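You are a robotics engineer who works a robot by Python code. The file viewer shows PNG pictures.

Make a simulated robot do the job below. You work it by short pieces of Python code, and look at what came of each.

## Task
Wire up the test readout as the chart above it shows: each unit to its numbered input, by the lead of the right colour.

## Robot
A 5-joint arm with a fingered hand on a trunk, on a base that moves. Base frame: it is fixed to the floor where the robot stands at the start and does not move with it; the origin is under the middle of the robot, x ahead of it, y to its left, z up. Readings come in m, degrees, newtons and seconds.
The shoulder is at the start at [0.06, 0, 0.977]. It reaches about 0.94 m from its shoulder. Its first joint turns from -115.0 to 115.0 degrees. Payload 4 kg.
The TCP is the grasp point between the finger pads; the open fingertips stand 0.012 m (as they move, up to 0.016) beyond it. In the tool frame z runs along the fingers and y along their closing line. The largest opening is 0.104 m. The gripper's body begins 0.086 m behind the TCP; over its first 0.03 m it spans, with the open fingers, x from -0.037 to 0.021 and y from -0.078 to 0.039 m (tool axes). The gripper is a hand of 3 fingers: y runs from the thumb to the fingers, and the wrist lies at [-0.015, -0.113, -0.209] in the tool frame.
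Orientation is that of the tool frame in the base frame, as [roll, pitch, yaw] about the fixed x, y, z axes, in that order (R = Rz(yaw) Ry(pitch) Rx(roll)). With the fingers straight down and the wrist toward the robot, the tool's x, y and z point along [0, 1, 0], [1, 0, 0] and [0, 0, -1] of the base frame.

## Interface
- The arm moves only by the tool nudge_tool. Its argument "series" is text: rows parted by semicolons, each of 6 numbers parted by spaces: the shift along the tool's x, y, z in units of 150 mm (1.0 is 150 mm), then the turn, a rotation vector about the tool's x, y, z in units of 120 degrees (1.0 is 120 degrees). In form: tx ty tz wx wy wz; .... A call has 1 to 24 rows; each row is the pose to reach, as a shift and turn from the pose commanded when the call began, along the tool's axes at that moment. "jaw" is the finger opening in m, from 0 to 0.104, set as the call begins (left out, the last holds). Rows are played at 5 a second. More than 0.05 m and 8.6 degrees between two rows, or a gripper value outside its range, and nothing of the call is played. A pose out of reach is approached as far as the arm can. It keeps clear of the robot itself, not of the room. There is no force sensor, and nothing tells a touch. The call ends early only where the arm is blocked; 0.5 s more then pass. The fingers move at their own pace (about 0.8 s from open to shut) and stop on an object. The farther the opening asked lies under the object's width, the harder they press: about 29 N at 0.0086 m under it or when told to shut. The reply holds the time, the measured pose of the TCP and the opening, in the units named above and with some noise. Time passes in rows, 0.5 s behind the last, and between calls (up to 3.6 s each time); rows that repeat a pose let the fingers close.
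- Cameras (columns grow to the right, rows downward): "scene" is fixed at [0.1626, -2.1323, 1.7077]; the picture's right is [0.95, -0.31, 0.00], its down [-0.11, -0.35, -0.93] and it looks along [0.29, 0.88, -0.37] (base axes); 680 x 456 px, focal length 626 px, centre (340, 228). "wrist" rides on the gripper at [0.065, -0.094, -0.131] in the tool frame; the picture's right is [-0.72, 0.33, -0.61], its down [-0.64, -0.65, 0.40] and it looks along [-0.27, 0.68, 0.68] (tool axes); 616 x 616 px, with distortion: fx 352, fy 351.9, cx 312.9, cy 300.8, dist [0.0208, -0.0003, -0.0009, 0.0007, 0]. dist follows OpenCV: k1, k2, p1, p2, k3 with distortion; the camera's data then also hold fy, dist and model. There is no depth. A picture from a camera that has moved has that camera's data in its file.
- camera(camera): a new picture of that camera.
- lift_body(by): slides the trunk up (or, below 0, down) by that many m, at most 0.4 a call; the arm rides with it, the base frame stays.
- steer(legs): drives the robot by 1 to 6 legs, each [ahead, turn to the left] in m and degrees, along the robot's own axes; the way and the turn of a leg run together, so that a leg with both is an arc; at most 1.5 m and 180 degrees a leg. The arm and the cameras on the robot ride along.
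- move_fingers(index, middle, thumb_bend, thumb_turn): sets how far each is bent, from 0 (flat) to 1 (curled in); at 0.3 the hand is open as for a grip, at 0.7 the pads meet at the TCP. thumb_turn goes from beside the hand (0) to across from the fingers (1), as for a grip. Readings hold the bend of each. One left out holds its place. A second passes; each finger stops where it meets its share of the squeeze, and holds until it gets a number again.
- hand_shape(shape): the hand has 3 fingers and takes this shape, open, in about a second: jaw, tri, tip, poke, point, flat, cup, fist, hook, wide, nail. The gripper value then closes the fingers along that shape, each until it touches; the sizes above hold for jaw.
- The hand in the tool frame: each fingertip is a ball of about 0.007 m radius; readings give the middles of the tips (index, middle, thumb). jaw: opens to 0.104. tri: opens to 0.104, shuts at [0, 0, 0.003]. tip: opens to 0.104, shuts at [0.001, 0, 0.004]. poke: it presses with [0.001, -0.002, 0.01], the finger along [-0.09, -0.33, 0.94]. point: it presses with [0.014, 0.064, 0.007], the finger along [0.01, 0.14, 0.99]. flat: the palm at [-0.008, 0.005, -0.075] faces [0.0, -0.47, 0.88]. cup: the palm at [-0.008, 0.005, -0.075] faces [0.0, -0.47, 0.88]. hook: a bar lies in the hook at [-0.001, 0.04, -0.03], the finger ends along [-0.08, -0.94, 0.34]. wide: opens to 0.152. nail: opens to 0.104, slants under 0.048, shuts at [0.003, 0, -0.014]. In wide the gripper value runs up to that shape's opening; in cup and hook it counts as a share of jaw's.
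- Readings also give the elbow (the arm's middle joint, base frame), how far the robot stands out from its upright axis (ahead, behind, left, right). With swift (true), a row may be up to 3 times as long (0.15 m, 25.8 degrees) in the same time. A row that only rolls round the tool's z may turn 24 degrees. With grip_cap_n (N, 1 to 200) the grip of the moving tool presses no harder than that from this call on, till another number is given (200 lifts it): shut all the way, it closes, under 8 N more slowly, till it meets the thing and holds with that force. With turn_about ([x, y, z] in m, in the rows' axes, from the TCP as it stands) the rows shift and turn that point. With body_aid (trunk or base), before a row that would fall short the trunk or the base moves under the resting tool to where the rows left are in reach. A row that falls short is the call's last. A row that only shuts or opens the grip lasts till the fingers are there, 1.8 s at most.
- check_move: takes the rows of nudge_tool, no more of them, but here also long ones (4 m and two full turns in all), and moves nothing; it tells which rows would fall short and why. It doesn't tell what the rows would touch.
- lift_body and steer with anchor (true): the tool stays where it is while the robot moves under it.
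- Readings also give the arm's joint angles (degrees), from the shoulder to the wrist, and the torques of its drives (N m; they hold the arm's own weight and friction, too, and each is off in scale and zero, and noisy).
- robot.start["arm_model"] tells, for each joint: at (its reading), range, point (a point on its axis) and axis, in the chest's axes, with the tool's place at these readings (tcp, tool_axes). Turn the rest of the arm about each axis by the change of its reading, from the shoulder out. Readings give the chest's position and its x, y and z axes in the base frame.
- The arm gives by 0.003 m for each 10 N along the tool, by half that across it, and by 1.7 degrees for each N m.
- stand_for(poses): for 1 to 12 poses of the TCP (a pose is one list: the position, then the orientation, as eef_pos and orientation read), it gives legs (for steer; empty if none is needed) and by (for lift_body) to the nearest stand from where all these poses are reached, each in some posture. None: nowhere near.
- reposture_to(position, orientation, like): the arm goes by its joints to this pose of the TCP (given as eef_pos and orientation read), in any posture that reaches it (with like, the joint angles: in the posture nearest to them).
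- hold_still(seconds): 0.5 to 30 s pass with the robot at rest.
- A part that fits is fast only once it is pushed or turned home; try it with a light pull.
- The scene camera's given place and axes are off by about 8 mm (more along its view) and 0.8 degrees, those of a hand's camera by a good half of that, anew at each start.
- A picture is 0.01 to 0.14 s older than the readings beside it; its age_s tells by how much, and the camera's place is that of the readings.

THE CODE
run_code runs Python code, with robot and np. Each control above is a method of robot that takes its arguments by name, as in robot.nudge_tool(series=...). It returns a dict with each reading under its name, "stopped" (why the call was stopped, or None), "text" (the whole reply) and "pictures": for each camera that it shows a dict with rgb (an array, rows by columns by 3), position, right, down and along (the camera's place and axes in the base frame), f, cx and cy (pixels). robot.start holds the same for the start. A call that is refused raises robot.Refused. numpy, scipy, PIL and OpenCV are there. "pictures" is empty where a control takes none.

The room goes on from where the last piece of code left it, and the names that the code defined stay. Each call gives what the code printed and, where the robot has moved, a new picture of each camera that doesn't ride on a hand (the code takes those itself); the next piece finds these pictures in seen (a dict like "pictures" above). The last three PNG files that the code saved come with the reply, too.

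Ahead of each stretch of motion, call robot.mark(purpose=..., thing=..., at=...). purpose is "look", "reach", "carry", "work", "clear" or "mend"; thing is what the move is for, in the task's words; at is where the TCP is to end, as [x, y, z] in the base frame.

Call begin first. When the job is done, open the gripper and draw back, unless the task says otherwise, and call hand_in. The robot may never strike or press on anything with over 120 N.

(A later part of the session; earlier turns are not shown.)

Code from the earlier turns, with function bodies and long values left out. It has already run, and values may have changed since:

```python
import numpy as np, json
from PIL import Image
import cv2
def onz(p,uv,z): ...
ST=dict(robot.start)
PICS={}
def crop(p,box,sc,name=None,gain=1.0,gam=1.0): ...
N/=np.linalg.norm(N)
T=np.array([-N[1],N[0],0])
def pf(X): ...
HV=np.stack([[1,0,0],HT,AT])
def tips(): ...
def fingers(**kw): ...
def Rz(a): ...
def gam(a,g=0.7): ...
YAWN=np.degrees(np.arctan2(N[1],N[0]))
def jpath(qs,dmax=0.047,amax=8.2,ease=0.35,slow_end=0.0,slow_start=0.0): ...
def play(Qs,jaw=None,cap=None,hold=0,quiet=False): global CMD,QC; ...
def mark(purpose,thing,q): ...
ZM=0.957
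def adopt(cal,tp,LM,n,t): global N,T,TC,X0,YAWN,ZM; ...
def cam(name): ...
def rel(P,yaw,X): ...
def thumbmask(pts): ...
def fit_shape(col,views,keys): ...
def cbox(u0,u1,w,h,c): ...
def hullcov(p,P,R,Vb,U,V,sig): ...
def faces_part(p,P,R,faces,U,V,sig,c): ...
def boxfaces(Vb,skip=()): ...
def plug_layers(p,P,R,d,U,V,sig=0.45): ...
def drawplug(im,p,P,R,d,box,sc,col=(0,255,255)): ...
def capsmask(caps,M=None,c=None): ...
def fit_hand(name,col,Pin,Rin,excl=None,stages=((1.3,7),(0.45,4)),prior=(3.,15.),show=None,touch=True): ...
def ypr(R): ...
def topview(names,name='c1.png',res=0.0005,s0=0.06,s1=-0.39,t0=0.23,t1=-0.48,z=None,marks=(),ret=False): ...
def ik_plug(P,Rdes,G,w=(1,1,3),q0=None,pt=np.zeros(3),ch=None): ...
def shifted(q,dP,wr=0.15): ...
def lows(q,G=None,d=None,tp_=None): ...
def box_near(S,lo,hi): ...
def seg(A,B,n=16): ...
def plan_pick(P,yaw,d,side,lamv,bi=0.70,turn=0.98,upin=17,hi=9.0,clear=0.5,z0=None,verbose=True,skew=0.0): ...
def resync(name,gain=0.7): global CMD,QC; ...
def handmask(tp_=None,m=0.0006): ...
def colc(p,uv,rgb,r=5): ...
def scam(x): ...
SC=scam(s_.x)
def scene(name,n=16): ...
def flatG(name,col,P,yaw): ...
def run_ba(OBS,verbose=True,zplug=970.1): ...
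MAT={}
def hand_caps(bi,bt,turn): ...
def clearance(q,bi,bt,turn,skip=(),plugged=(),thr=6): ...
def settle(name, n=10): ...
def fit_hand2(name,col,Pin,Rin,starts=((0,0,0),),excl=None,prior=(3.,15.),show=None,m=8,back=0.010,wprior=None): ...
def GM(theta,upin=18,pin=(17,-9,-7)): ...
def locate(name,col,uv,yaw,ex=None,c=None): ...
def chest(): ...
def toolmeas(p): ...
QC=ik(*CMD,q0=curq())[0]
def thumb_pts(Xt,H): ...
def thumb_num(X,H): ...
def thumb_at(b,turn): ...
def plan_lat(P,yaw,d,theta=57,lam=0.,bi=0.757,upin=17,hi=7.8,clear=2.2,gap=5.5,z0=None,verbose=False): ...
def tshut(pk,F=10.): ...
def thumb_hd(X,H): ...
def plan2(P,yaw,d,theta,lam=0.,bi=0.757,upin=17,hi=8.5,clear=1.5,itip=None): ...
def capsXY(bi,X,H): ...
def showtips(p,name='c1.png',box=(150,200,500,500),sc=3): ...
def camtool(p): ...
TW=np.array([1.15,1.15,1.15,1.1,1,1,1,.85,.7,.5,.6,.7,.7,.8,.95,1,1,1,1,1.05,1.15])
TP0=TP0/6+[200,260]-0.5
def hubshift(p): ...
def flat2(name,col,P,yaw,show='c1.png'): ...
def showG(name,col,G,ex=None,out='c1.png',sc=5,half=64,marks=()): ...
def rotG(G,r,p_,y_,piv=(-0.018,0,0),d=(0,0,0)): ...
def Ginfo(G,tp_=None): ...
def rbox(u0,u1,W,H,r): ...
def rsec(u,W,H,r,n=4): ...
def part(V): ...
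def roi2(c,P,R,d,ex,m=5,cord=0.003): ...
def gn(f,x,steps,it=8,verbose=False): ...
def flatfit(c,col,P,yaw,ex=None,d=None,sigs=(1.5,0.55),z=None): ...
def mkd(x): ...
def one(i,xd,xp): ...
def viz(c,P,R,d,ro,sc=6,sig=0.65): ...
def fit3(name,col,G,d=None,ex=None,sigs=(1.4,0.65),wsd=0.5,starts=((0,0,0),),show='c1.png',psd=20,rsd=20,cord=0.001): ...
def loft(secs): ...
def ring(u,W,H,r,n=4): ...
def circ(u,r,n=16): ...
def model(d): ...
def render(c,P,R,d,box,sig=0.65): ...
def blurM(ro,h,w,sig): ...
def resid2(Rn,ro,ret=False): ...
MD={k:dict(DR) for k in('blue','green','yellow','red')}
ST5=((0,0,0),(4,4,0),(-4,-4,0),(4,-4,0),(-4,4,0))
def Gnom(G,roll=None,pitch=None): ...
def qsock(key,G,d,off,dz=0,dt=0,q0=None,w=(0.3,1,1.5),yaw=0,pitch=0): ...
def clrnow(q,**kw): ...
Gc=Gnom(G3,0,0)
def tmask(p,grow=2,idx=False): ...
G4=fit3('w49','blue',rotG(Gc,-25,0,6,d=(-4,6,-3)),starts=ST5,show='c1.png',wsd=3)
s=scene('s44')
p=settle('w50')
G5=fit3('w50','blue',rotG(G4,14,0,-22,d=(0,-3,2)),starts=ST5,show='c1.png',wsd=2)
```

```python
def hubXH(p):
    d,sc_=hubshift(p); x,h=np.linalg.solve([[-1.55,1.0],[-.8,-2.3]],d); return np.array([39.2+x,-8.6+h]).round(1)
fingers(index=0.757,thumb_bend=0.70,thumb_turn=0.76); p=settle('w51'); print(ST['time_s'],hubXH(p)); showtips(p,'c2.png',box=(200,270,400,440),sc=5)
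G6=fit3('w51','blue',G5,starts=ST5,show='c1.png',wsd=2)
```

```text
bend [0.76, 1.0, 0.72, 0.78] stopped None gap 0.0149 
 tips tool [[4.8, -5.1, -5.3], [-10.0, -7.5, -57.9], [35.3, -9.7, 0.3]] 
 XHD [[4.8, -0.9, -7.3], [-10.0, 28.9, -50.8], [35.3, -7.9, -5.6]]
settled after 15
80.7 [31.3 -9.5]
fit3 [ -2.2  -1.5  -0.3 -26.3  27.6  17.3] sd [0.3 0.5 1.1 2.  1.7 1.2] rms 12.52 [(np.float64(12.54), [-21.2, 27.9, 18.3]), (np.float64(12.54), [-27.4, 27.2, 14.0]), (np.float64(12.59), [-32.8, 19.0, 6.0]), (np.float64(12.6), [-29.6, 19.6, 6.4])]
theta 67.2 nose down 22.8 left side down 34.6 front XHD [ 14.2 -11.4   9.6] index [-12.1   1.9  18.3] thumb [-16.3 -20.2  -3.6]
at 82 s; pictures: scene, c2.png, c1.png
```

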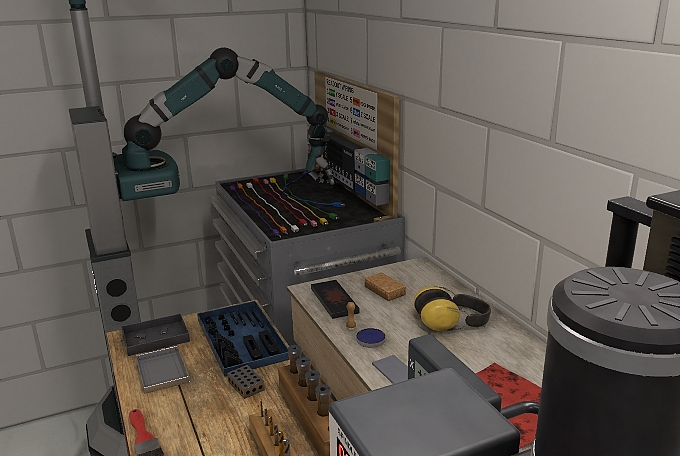

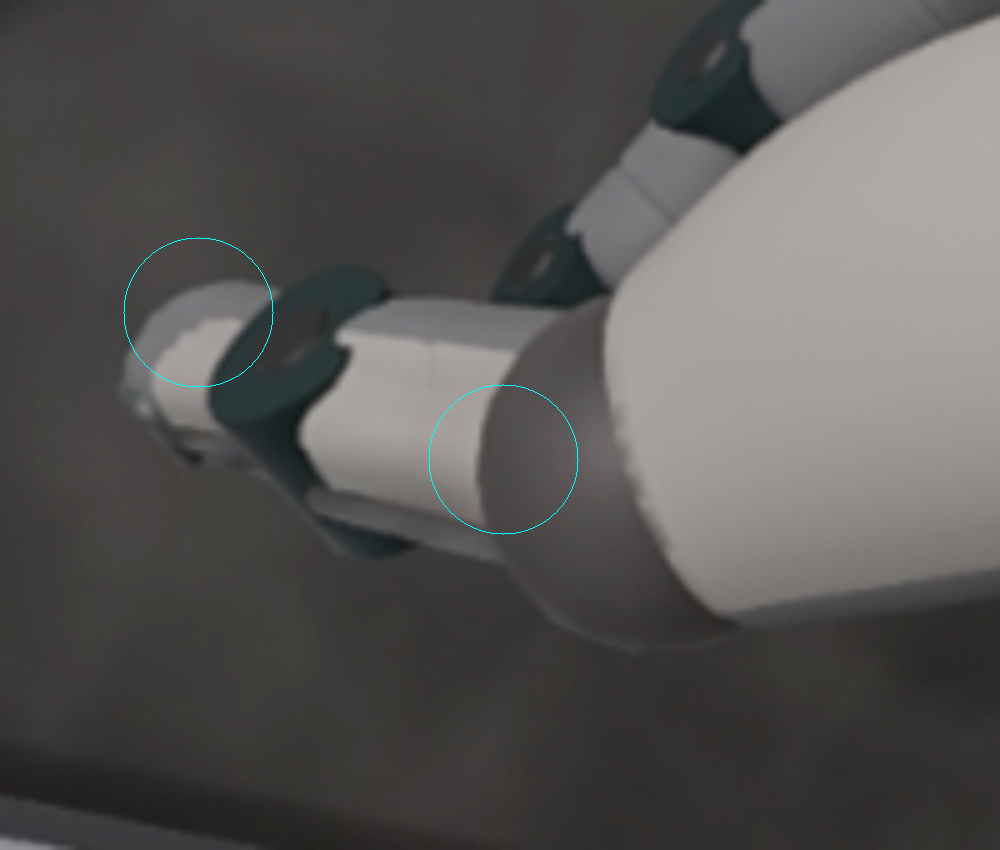

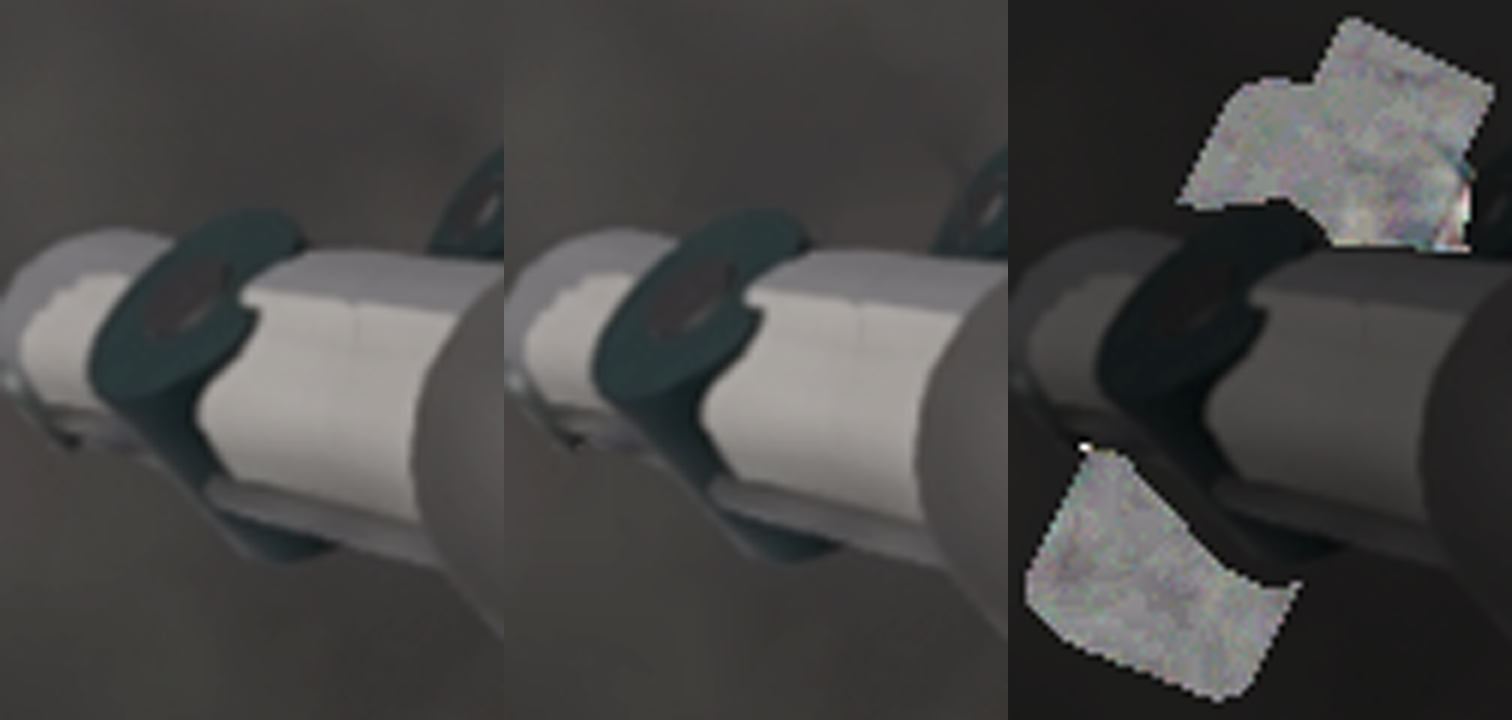

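```python
p=PICS['w51']; Image.fromarray(gam(p['rgb'])).resize((1232,1232),Image.LANCZOS).save('c1.png')
s=scene('s45'); crop(s,(215,150,400,245),7,'c2.png',gam=0.7)
```

```text
at 82 s; pictures: c1.png, c2.png
```

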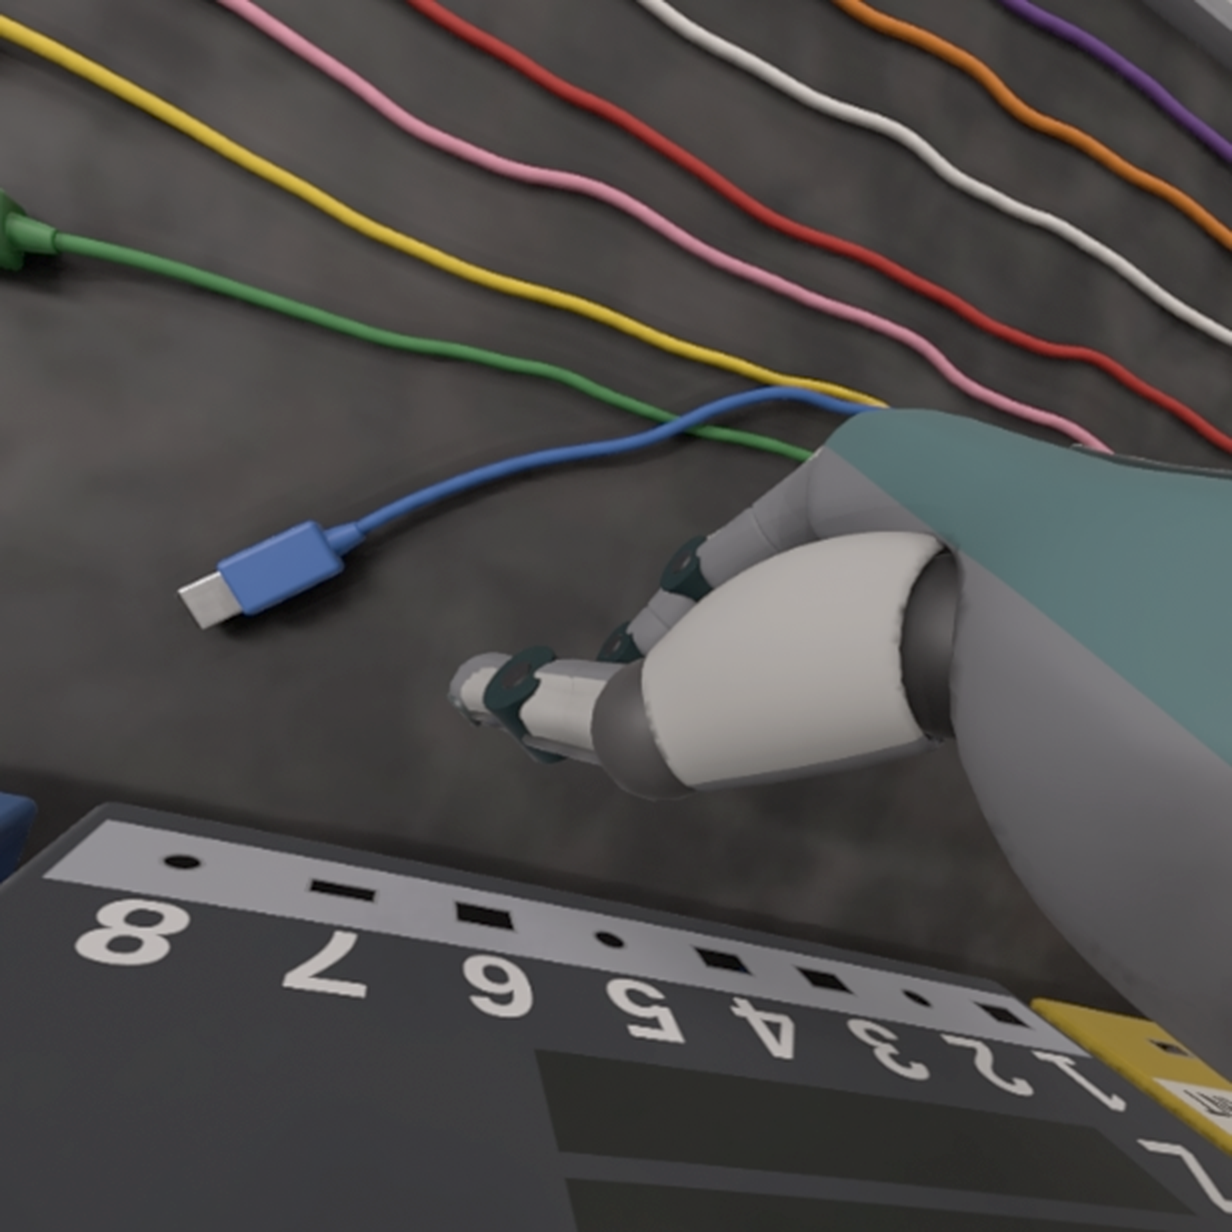

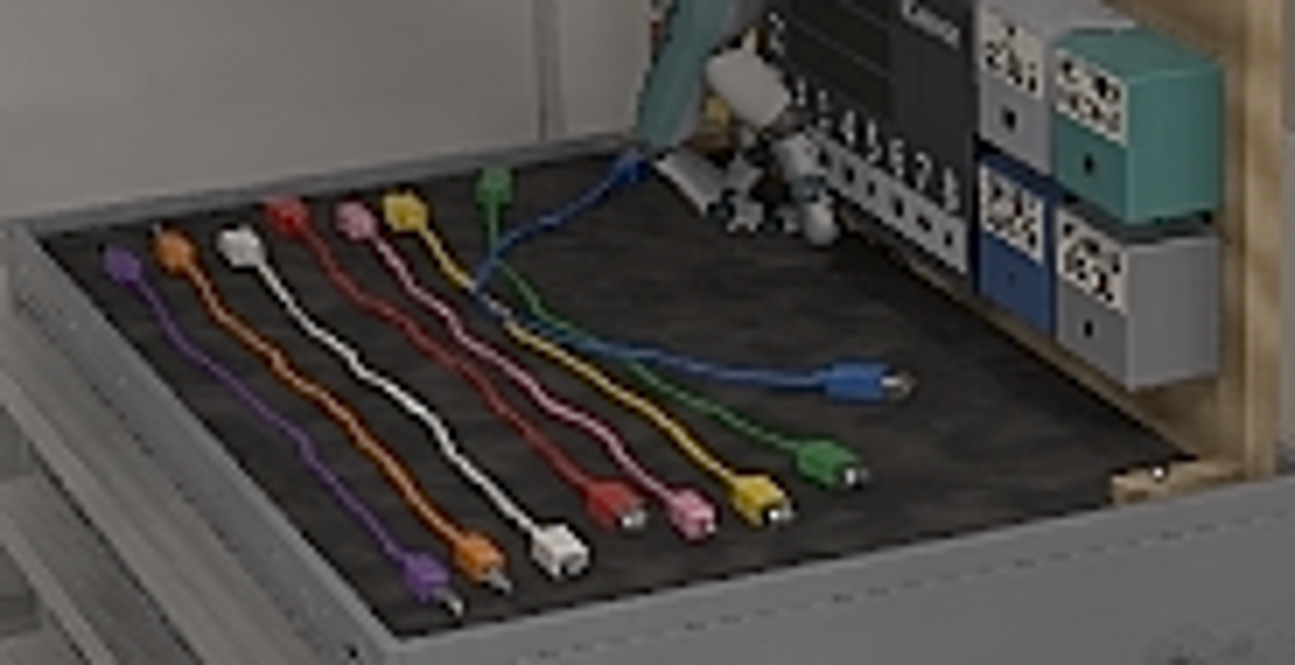

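```python
c=cam('w51'); C=onz(c,(140,284),ZM+0.012); B=onz(c,(175,269),ZM+0.008); y=np.degrees(np.arctan2(*(C-B)[1::-1])); P=C+Rz(y)@[0.014,0,0]
P,y,e=flatfit(c,'blue',P,y,d=MD['blue'],z=ZM+0.007); P[2]=ZM+0.006; print(pf(P),y-YAWN,e); MAT['blueR']=(P,y)
for uv in [(632,163),(590,190),(500,245)]: print(pf(onz(SC,(215+uv[0]/7,150+uv[1]/7),ZM+0.008)).round(3))
It=(5.5,-1.0,-6.8)
pk=plan2(P,y,MD['blue'],74,0,bi=.757,hi=9.0,clear=1.5,itip=It,upin=18); print(pk['q'].round(1),clr(pk['q'],.757,38,-9,skip=('blueR',),thr=12))
```

```text
[-0.0467 -0.2705  0.9659] -43.475220992631435 10.264551821813415
[-0.022  0.124  0.968]
[-0.063  0.086  0.968]
[-0.142  0.014  0.968]
[  11.4   59.3   69.9   50.8 -131.6] [(0.8, 'idx1', 'mat'), (2.1, 'idx2', 'mat'), (2.2, 'th1', 'mat'), (7.4, 'mid3', 'mat'), (8.2, 'mid2', 'mat'), (9.1, 'idx3', 'mat')]
at 82 s; pictures: none, as the robot has not moved
```

```python
resync('w51'); qA=pk['q']; mark('mend','blue lead, right plug',qA)
fingers(thumb_bend=0.69,thumb_turn=0.62)
qA1=shifted(qA,[0,0,0.012]); qA2=shifted(qA,np.array([0,0,0.035])+0.012*T)
Qs=jpath([QC,qA2,qA1],slow_end=0.01); print([clr(q,.757,38,-9,thr=8)[:1] for q in Qs])
r=play(Qs,cap=200); print(r['bend'],(tips()@HV.T*1000).round(1).tolist(),r['joint torques'])
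p=settle('w52'); print(hubXH(p))
def flat3(name,col,P,yaw,show='c1.png',dz=0.001,ex=None):
    p=PICS[name]; Pt,Rt=toolmeas(p); ex=tmask(p,2) if ex is None else ex; c=cam(name); d=MD[col]; Pw,yw,e=flatfit(c,col,P,yaw,ex,d=d,sigs=(1.5,0.65),z=ZM+d['H']/2+dz)
    G=(Rt.T@(Pw-Pt),Rt.T@Rz(yw)); print('flat: moved',rel(P,yaw,Pw)[:2],round(yw-yaw,1),'rms %.1f'%e); Ginfo(G,np.array(p['st']['fingertips']))
    if show: Image.fromarray(viz(c,Pw,Rz(yw),d,roi2(c,Pw,Rz(yw),d,ex,m=6))).save(show)
    return G,(Pw,yw)
G0,(Pf,yf)=flat3('w52','blue',P,y)
```

```text
bend [0.75, 1.0, 0.69, 0.78] stopped None gap 0.0151 
 tips tool [[5.0, -3.6, -3.4], [-10.0, -7.5, -57.9], [34.5, -11.3, -0.3]] 
 XHD [[5.0, -0.8, -4.9], [-10.0, 28.9, -50.8], [34.5, -8.8, -7.0]]
[[], [], [], [], [], [], [], [(4.1, 'idx1', 'blueR')]]
t 84.9 rows 8 stopped None | err mm [ 0.8  0.9 -1.3] deg [ 0.02 -0.16 -0.12] | q [  11.3   58.3   69.9   51.7 -131.4] gap 0.0268
[0.75, 1.0, 0.74, 0.71] [[5.0, -0.8, -4.9], [-10.0, 28.9, -50.8], [47.6, -5.7, -9.8]] [1.07, -24.51, -1.24, -7.0, -0.12, -0.22, -0.23]
settled after 2
[46.2 -2.9]
flat: moved [0.2 0.2] -0.3 rms 13.1
theta 74.2 nose down 0.1 left side down 0.1 front XHD [ 17.2 -23.2   5.9] index [-18.2  17.8  10.8] thumb [-25.2 -24.5  15.5]
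at 85 s; pictures: scene, c1.png
```

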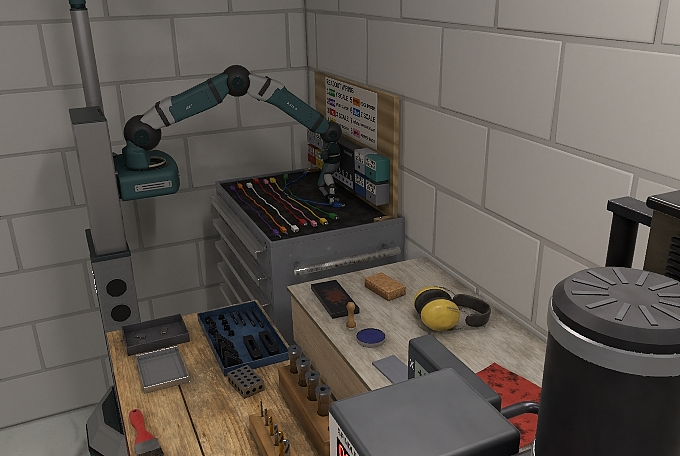

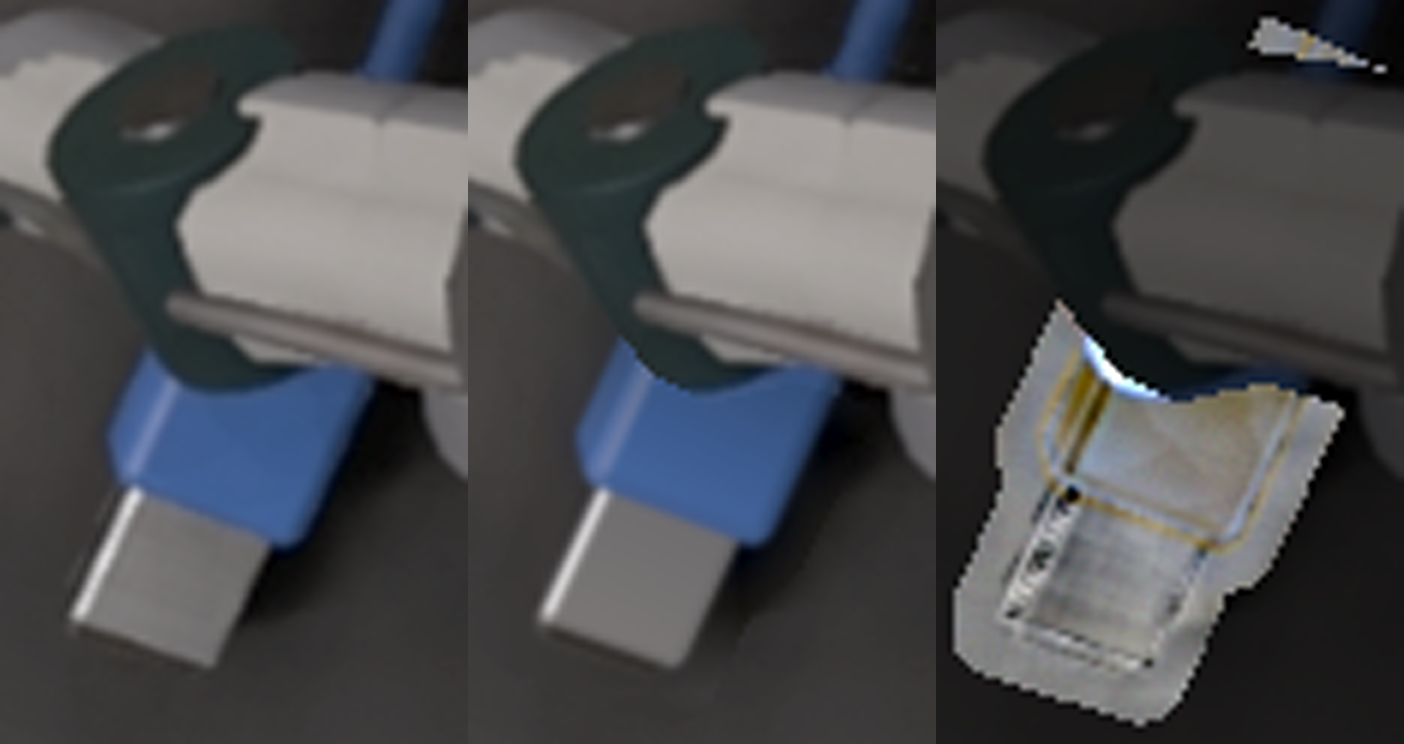

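```python
q=shifted(QC,np.array([0,0,-0.009])-0.0022*Rz(yf)[:,1]); r=play(jpath([QC,q],slow_end=0.006)); print(r['joint torques'])
fingers(thumb_bend=0.705,thumb_turn=0.76); p=settle('w53'); print(ST['time_s'],ST['joint torques'],hubXH(p))
Gs=rotG(G0,0,0,0,d=(0,3.2,9)); G1=fit3('w53','blue',Gs,starts=ST5[:3],show='c1.png',wsd=0.7)
```

```text
t 85.6 rows 1 stopped None | err mm [ 0.7  0.7 -1.5] deg [ 0.01 -0.21 -0.07] | q [  11.5   59.    70.1   50.7 -131.6] gap 0.0268
[1.16, -24.28, -1.18, -6.43, -0.09, -0.26, -0.2]
bend [0.75, 1.0, 0.68, 0.8] stopped None gap 0.014 
 tips tool [[5.3, -2.9, -4.1], [-10.0, -7.5, -57.9], [33.4, -12.3, -0.4]] 
 XHD [[5.3, 0.2, -5.0], [-10.0, 28.9, -50.8], [33.4, -9.6, -7.7]]
86.9 [0.79, -23.76, -1.13, -6.4, -0.14, -0.27, -0.17] [33.7 -9.2]
fit3 [ 2.   0.9 -0.1  1.2  3.5  4. ] sd [0.1 0.1 0.3 0.3 0.5 0.2] rms 12.36 [(np.float64(12.37), [1.4, 3.0, 3.8]), (np.float64(12.37), [0.7, -3.6, 2.3])]
theta 70.2 nose down 3.7 left side down -1.1 front XHD [ 11.5 -23.6  -1.9] index [-20.4  13.9   1.6] thumb [-20.9 -15.8   4.8]
at 87 s; pictures: scene, c1.png
```

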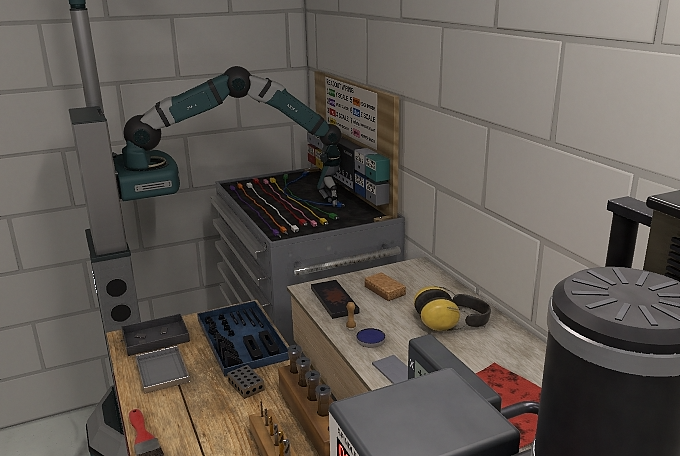

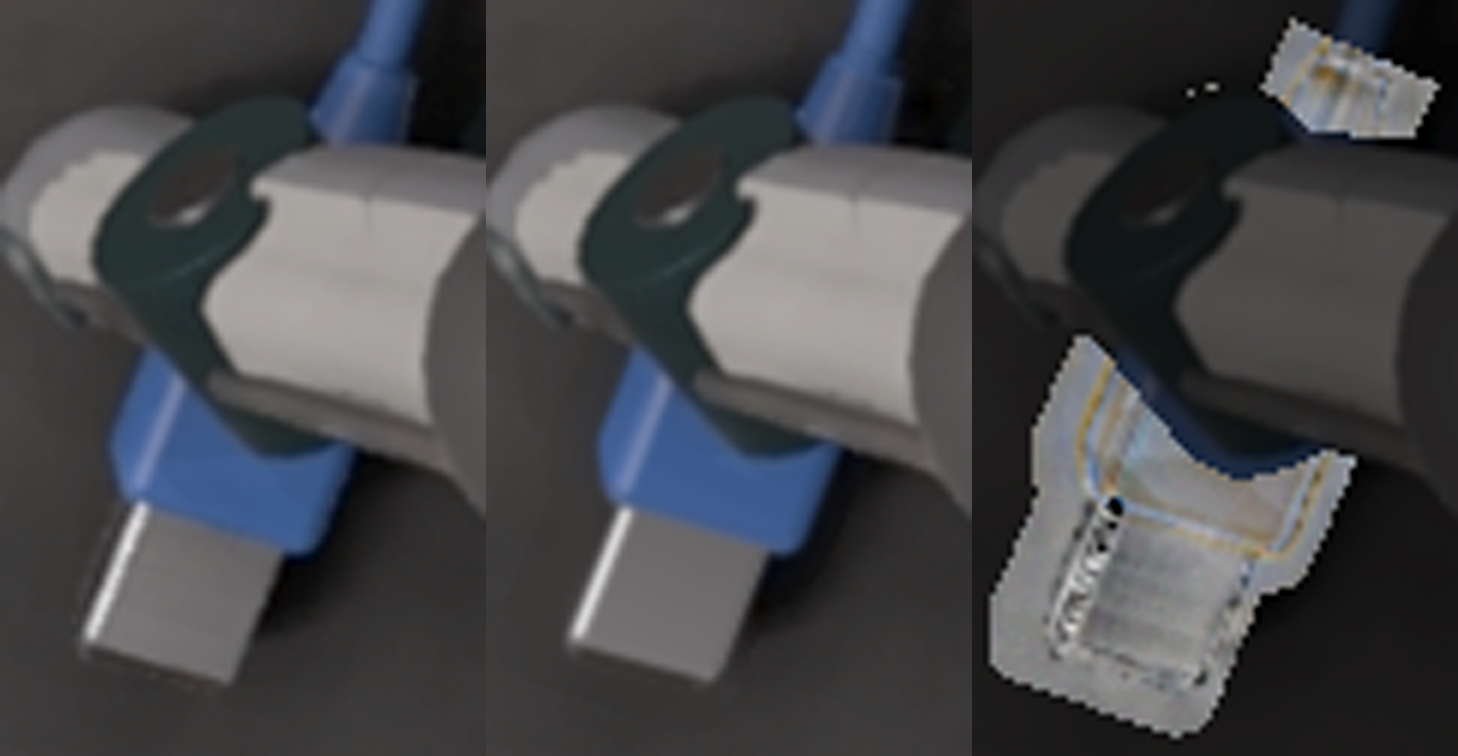

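```python
mark('carry','blue lead, right plug to input 6',shifted(QC,[0,0,0.012]))
r=play([shifted(QC,[0,0,0.005]),shifted(QC,np.array([0,0,0.012])-0.002*N)]); print((tips()@HV.T*1000).round(1).tolist())
p=settle('w54'); print(ST['time_s'],hubXH(p)); G2=fit3('w54','blue',Gnom(G1,0,0),starts=ST5,show='c1.png',wsd=0.7)
```

```text
t 87.8 rows 2 stopped None | err mm [ 1.1 -1.  -1.5] deg [ 0.01 -0.21 -0.02] | q [  11.6   57.4   71.    51.4 -131.8] gap 0.0123
[[5.4, -1.6, -7.0], [-10.0, 28.9, -50.8], [31.9, -5.9, -4.3]]
settled after 7
87.8 [32.8 -5. ]
fit3 [-5.2 -0.3 -0.9  1.   8.5 -2.8] sd [0.1 0.1 0.3 0.3 0.5 0.2] rms 12.54 [(np.float64(12.55), [1.4, 6.1, -3.3]), (np.float64(12.55), [1.4, 1.4, -4.2]), (np.float64(12.95), [1.6, 6.2, -1.5]), (np.float64(13.48), [1.4, 2.1, -1.6])]
theta 73.1 nose down 8.5 left side down -1.0 front XHD [ 14.4 -18.9   0.5] index [-14.8  13.7   5.1] thumb [-18.  -12.9   2.4]
at 88 s; pictures: scene, c1.png
```

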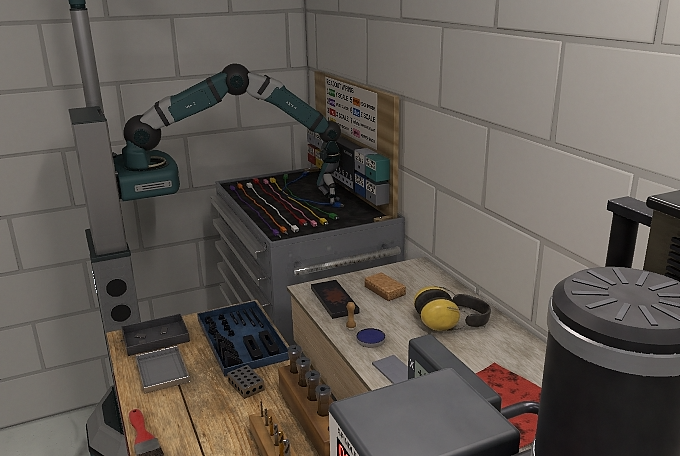

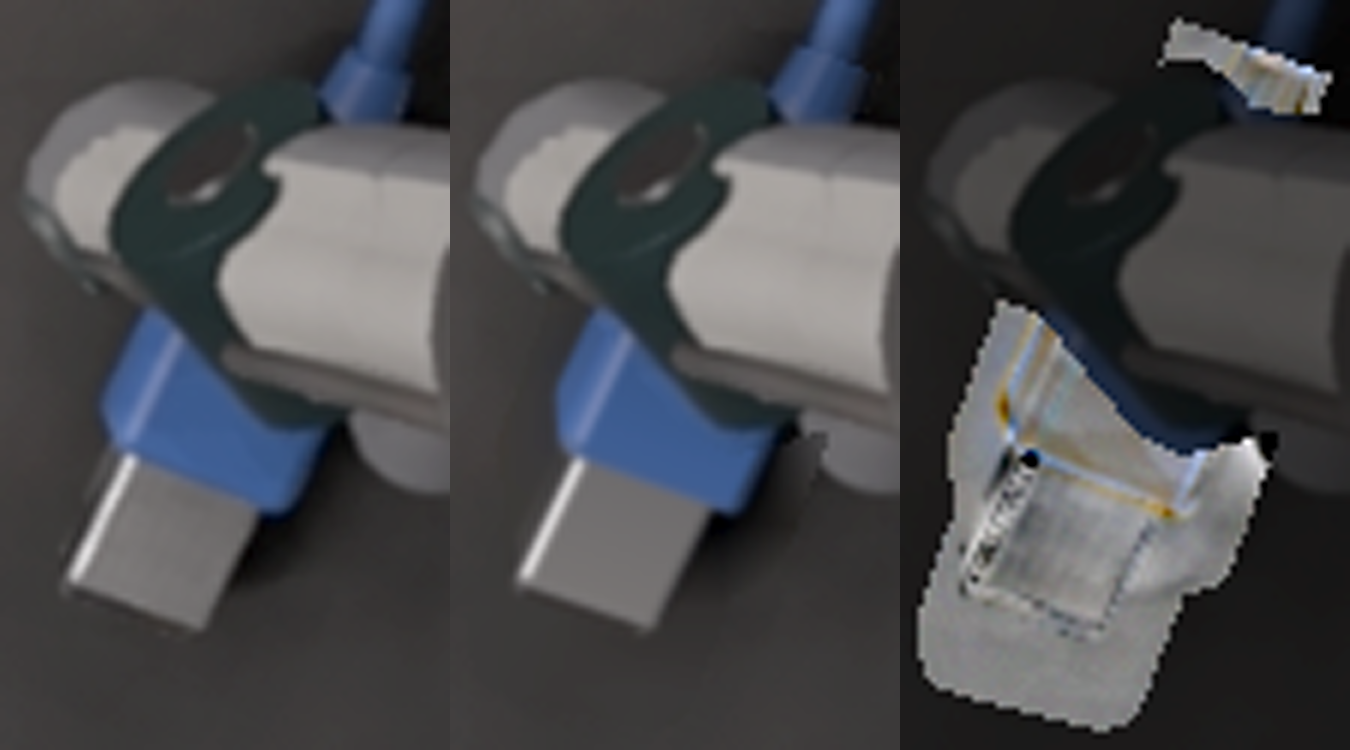

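```python
for nm in ['w53','w54']:
    G,(Pw,yw)=flat3(nm,'blue',Pf,yf,show=None); print(pf(Pw).round(4))
G=fit3('w54','blue',G,starts=ST5[:1],show='c1.png',wsd=5)
showtips(PICS['w54'],'c2.png',box=(200,270,400,440),sc=5); showtips(PICS['w53'],'c3.png',box=(200,270,400,440),sc=5)
```

```text
flat: moved [1.3 2. ] 3.0 rms 12.7
theta 71.1 nose down 0.2 left side down 0.1 front XHD [ 12.  -23.3  -3.5] index [-20.   14.    1.5] thumb [-19.9 -15.8   4.2]
[-0.0441 -0.27    0.9669]
flat: moved [-1.4  1.1] -0.5 rms 13.6
theta 74.7 nose down 0.1 left side down 0.2 front XHD [ 12.2 -20.6   8.3] index [-16.6  11.5  15.3] thumb [-19.4 -15.2  12.5]
[-0.0467 -0.2688  0.9669]
fit3 [-0.1 -0.1  0.4  0.3  0.2  0.1] sd [0.1 0.1 0.5 0.4 0.7 0.2] rms 13.27 []
theta 74.6 nose down 0.4 left side down -0.1 front XHD [ 12.3 -20.6   8. ] index [-16.5  11.7  14.9] thumb [-19.4 -15.   12.2]
at 88 s; pictures: c1.png, c2.png, c3.png
```

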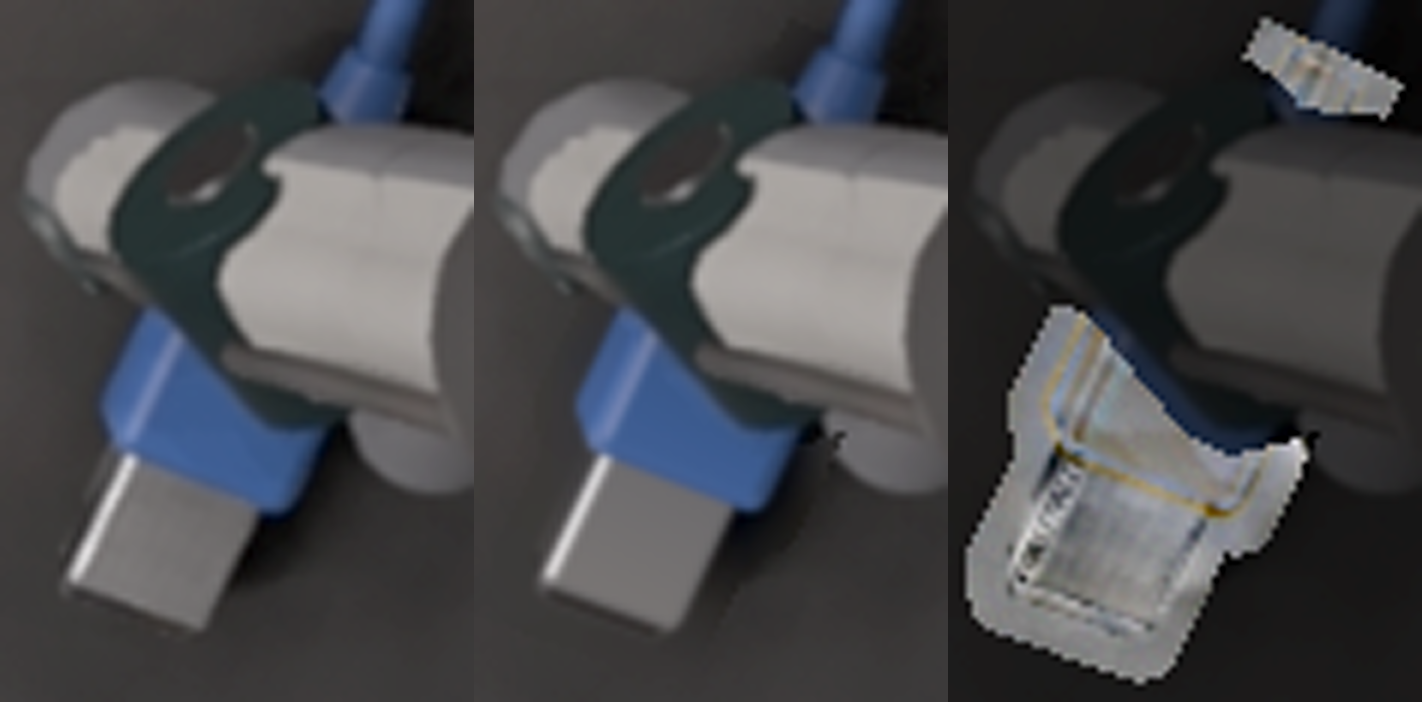

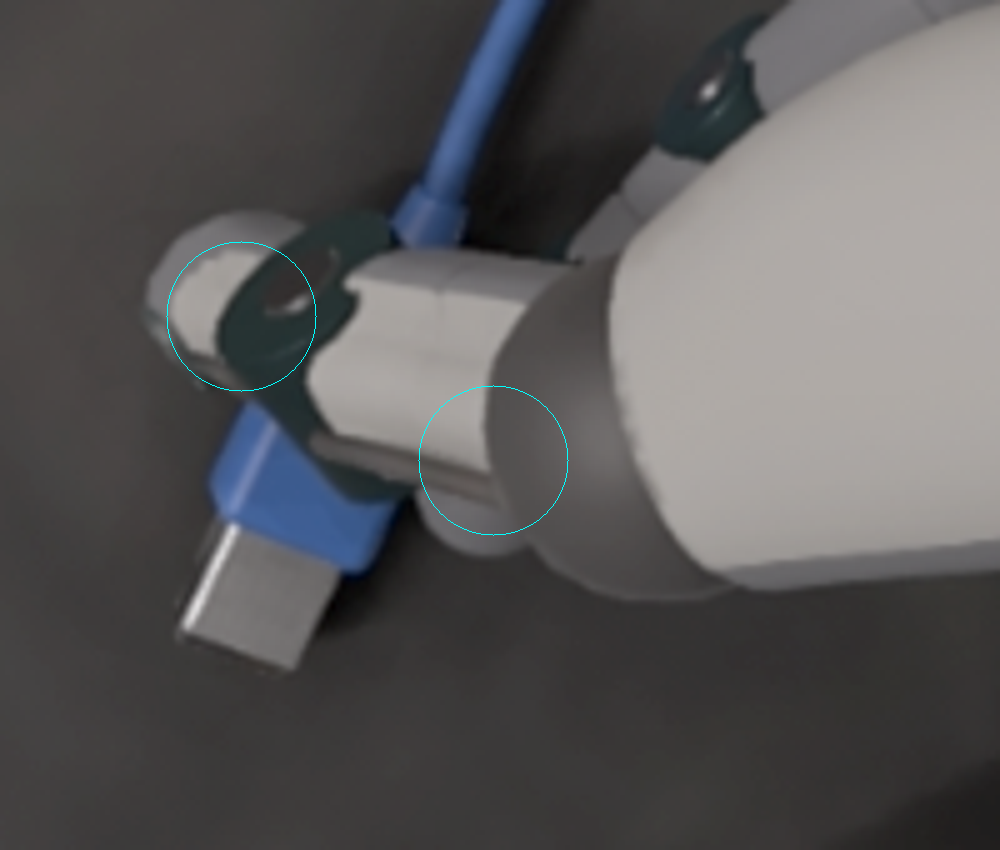

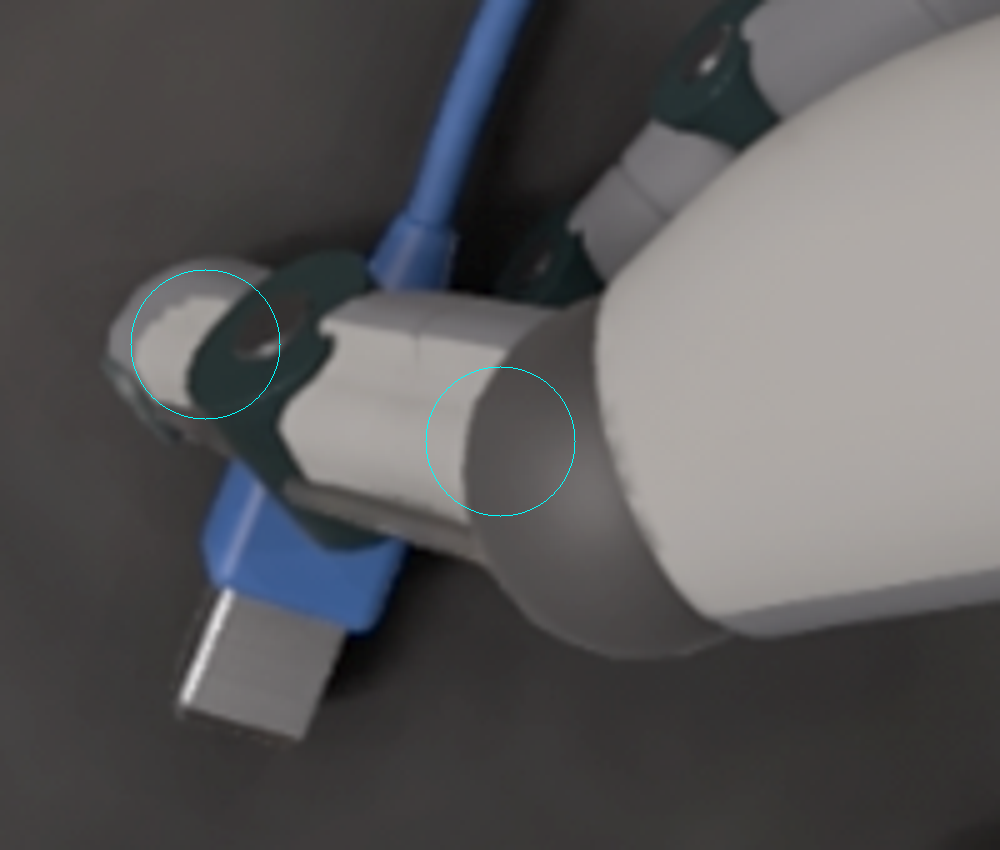

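```python
Pf,yf=Pw,yw; mark('mend','blue lead, right plug',shifted(QC,[0,0,-0.012]))
fingers(thumb_bend=0.695,thumb_turn=0.66)
q=shifted(QC,np.array([0,0,-0.012])+0.0034*Rz(yf)[:,1]-0.0015*Rz(yf)[:,0]); r=play([shifted(QC,np.array([0,0,-0.005])+0.0034*Rz(yf)[:,1]),q]); print(r['joint torques'],(tips()@HV.T*1000).round(1).tolist())
p=settle('w55'); print(hubXH(p)); G0,(Pf,yf)=flat3('w55','blue',Pf,yf,show=None)
fingers(thumb_turn=0.80); p=settle('w56'); print(ST['time_s'],ST['joint torques'],hubXH(p))
G1=fit3('w56','blue',rotG(G0,0,0,3,d=(0,2,0)),starts=ST5[:3],show='c1.png',wsd=0.7); showtips(p,'c2.png',box=(200,270,400,440),sc=5)
```

```text
bend [0.75, 1.0, 0.69, 0.74] stopped None gap 0.0223 
 tips tool [[5.0, -4.3, -3.0], [-10.0, -7.5, -57.9], [41.8, -11.3, -2.7]] 
 XHD [[5.0, -1.6, -5.0], [-10.0, 28.9, -50.8], [41.8, -7.4, -9.0]]
t 89.8 rows 2 stopped None | err mm [ 0.7  0.2 -0.5] deg [-0.03 -0.24 -0.12] | q [  11.2   58.7   70.6   50.5 -131.3] gap 0.0224
[1.06, -23.88, -1.1, -6.85, -0.11, -0.3, -0.22] [[5.1, -0.3, -5.4], [-10.0, 28.9, -50.8], [41.8, -7.4, -9.0]]
[42.4 -6.6]
flat: moved [-0.5  0. ] -0.1 rms 12.5
theta 74.7 nose down 0.2 left side down 0.1 front XHD [ 15.  -23.4  -2.7] index [-19.6  15.6   2.7] thumb [-22.5 -21.7   6.1]
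bend [0.75, 1.0, 0.67, 0.81] stopped None gap 0.0135 
 tips tool [[5.0, -5.0, -4.2], [-10.0, -7.5, -57.9], [33.6, -11.4, -1.3]] 
 XHD [[5.0, -1.5, -6.4], [-10.0, 28.9, -50.8], [33.6, -8.3, -7.9]]
settled after 3
90.9 [1.13, -23.34, -1.29, -6.89, -0.12, -0.33, -0.2] [33.  -8.3]
fit3 [ 0.7  0.1  0.   1.7 -1.4 -5.7] sd [0.1 0.1 0.3 0.3 0.4 0.1] rms 12.26 [(np.float64(12.31), [1.5, -7.0, -6.9]), (np.float64(13.45), [-2.1, -5.3, -4.2])]
theta 77.4 nose down -1.2 left side down -1.5 front XHD [ 13.6 -23.7  -3.1] index [-19.8  13.3   3.3] thumb [-19.3 -16.    5.6]
at 91 s; pictures: scene, c1.png, c2.png
```

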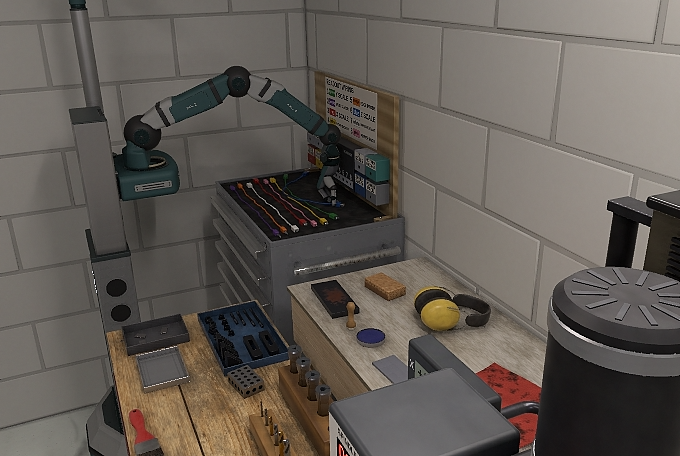

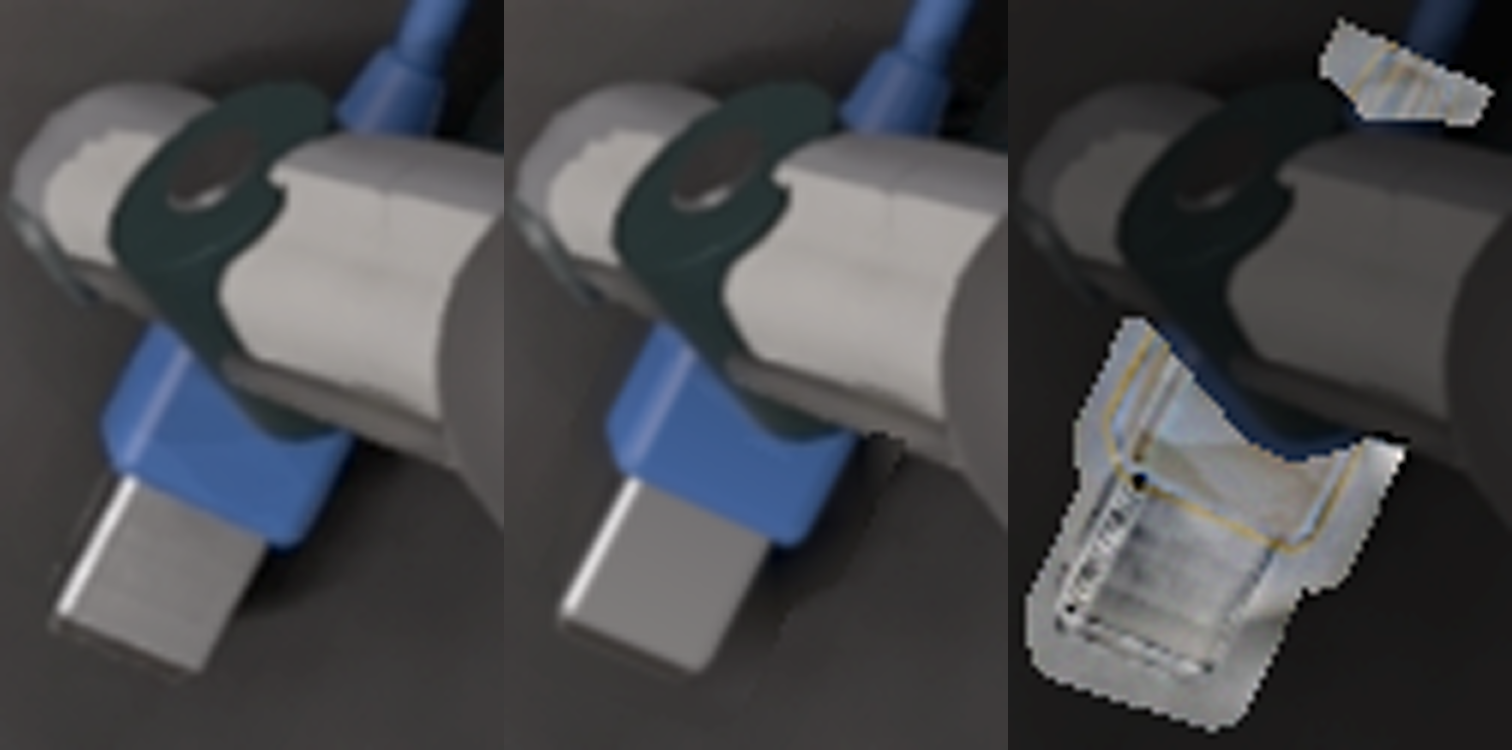

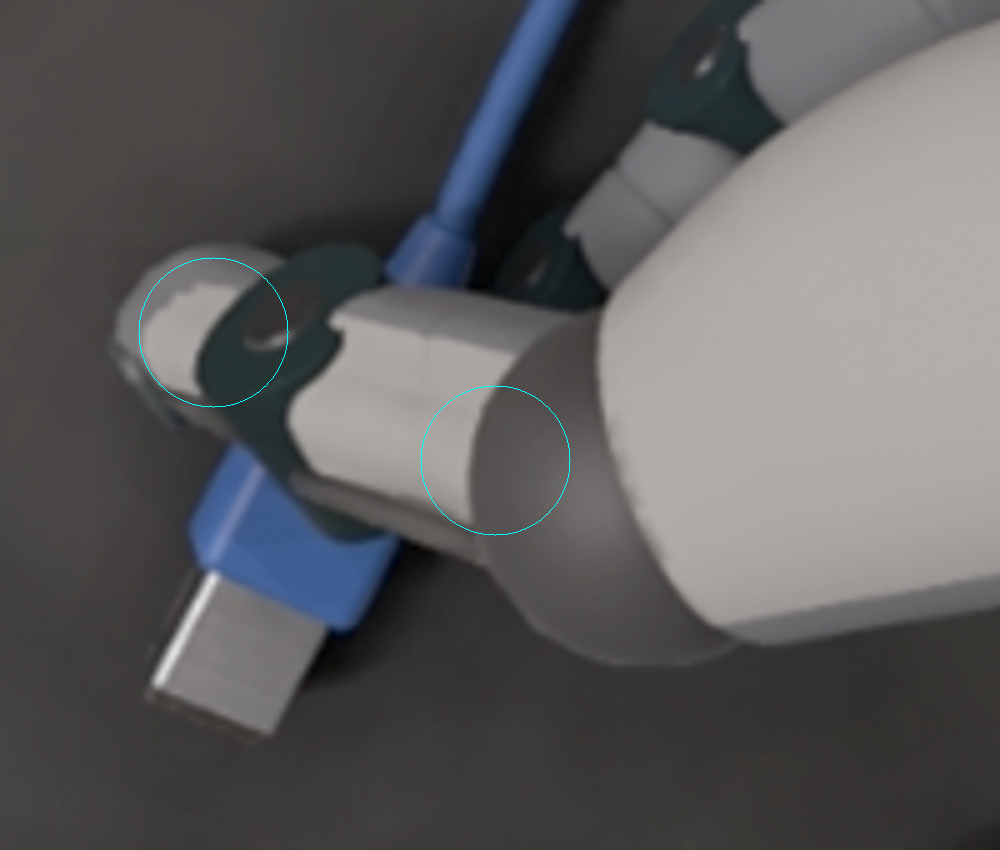

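```python
mark('carry','blue lead, right plug to input 6',shifted(QC,[0,0,0.012]))
r=play([shifted(QC,[0,0,0.004]),shifted(QC,np.array([0,0,0.012]))]); print((tips()@HV.T*1000).round(1).tolist())
p=settle('w57'); print(ST['time_s'],hubXH(p)); G2=fit3('w57','blue',Gnom(G1,0,0),starts=ST5,show='c1.png',wsd=4); showtips(p,'c2.png',box=(200,270,400,440),sc=5)
```

```text
t 91.8 rows 2 stopped None | err mm [ 0.6  0.1 -1.5] deg [ 0.01 -0.21  0.03] | q [  11.2   57.5   70.9   51.4 -131.4] gap 0.0113
[[4.8, -0.2, -1.1], [-10.0, 28.9, -50.8], [28.9, -9.9, -7.2]]
settled after 8
91.8 [ 28.2 -10.2]
fit3 [ 0.3  2.3 -3.1 -8.1  0.7  7.2] sd [0.1 0.1 0.5 0.4 0.7 0.2] rms 12.82 [(np.float64(13.89), [-1.0, 0.3, 6.4]), (np.float64(13.93), [-0.5, -1.8, 5.7]), (np.float64(14.08), [-0.2, 8.0, 7.8]), (np.float64(14.19), [2.0, 8.2, 7.6])]
theta 70.2 nose down 0.7 left side down 8.1 front XHD [  9.1 -22.9   0.6] index [-20.   11.5   3.1] thumb [-19.1 -15.1   5.4]
at 92 s; pictures: scene, c1.png, c2.png
```

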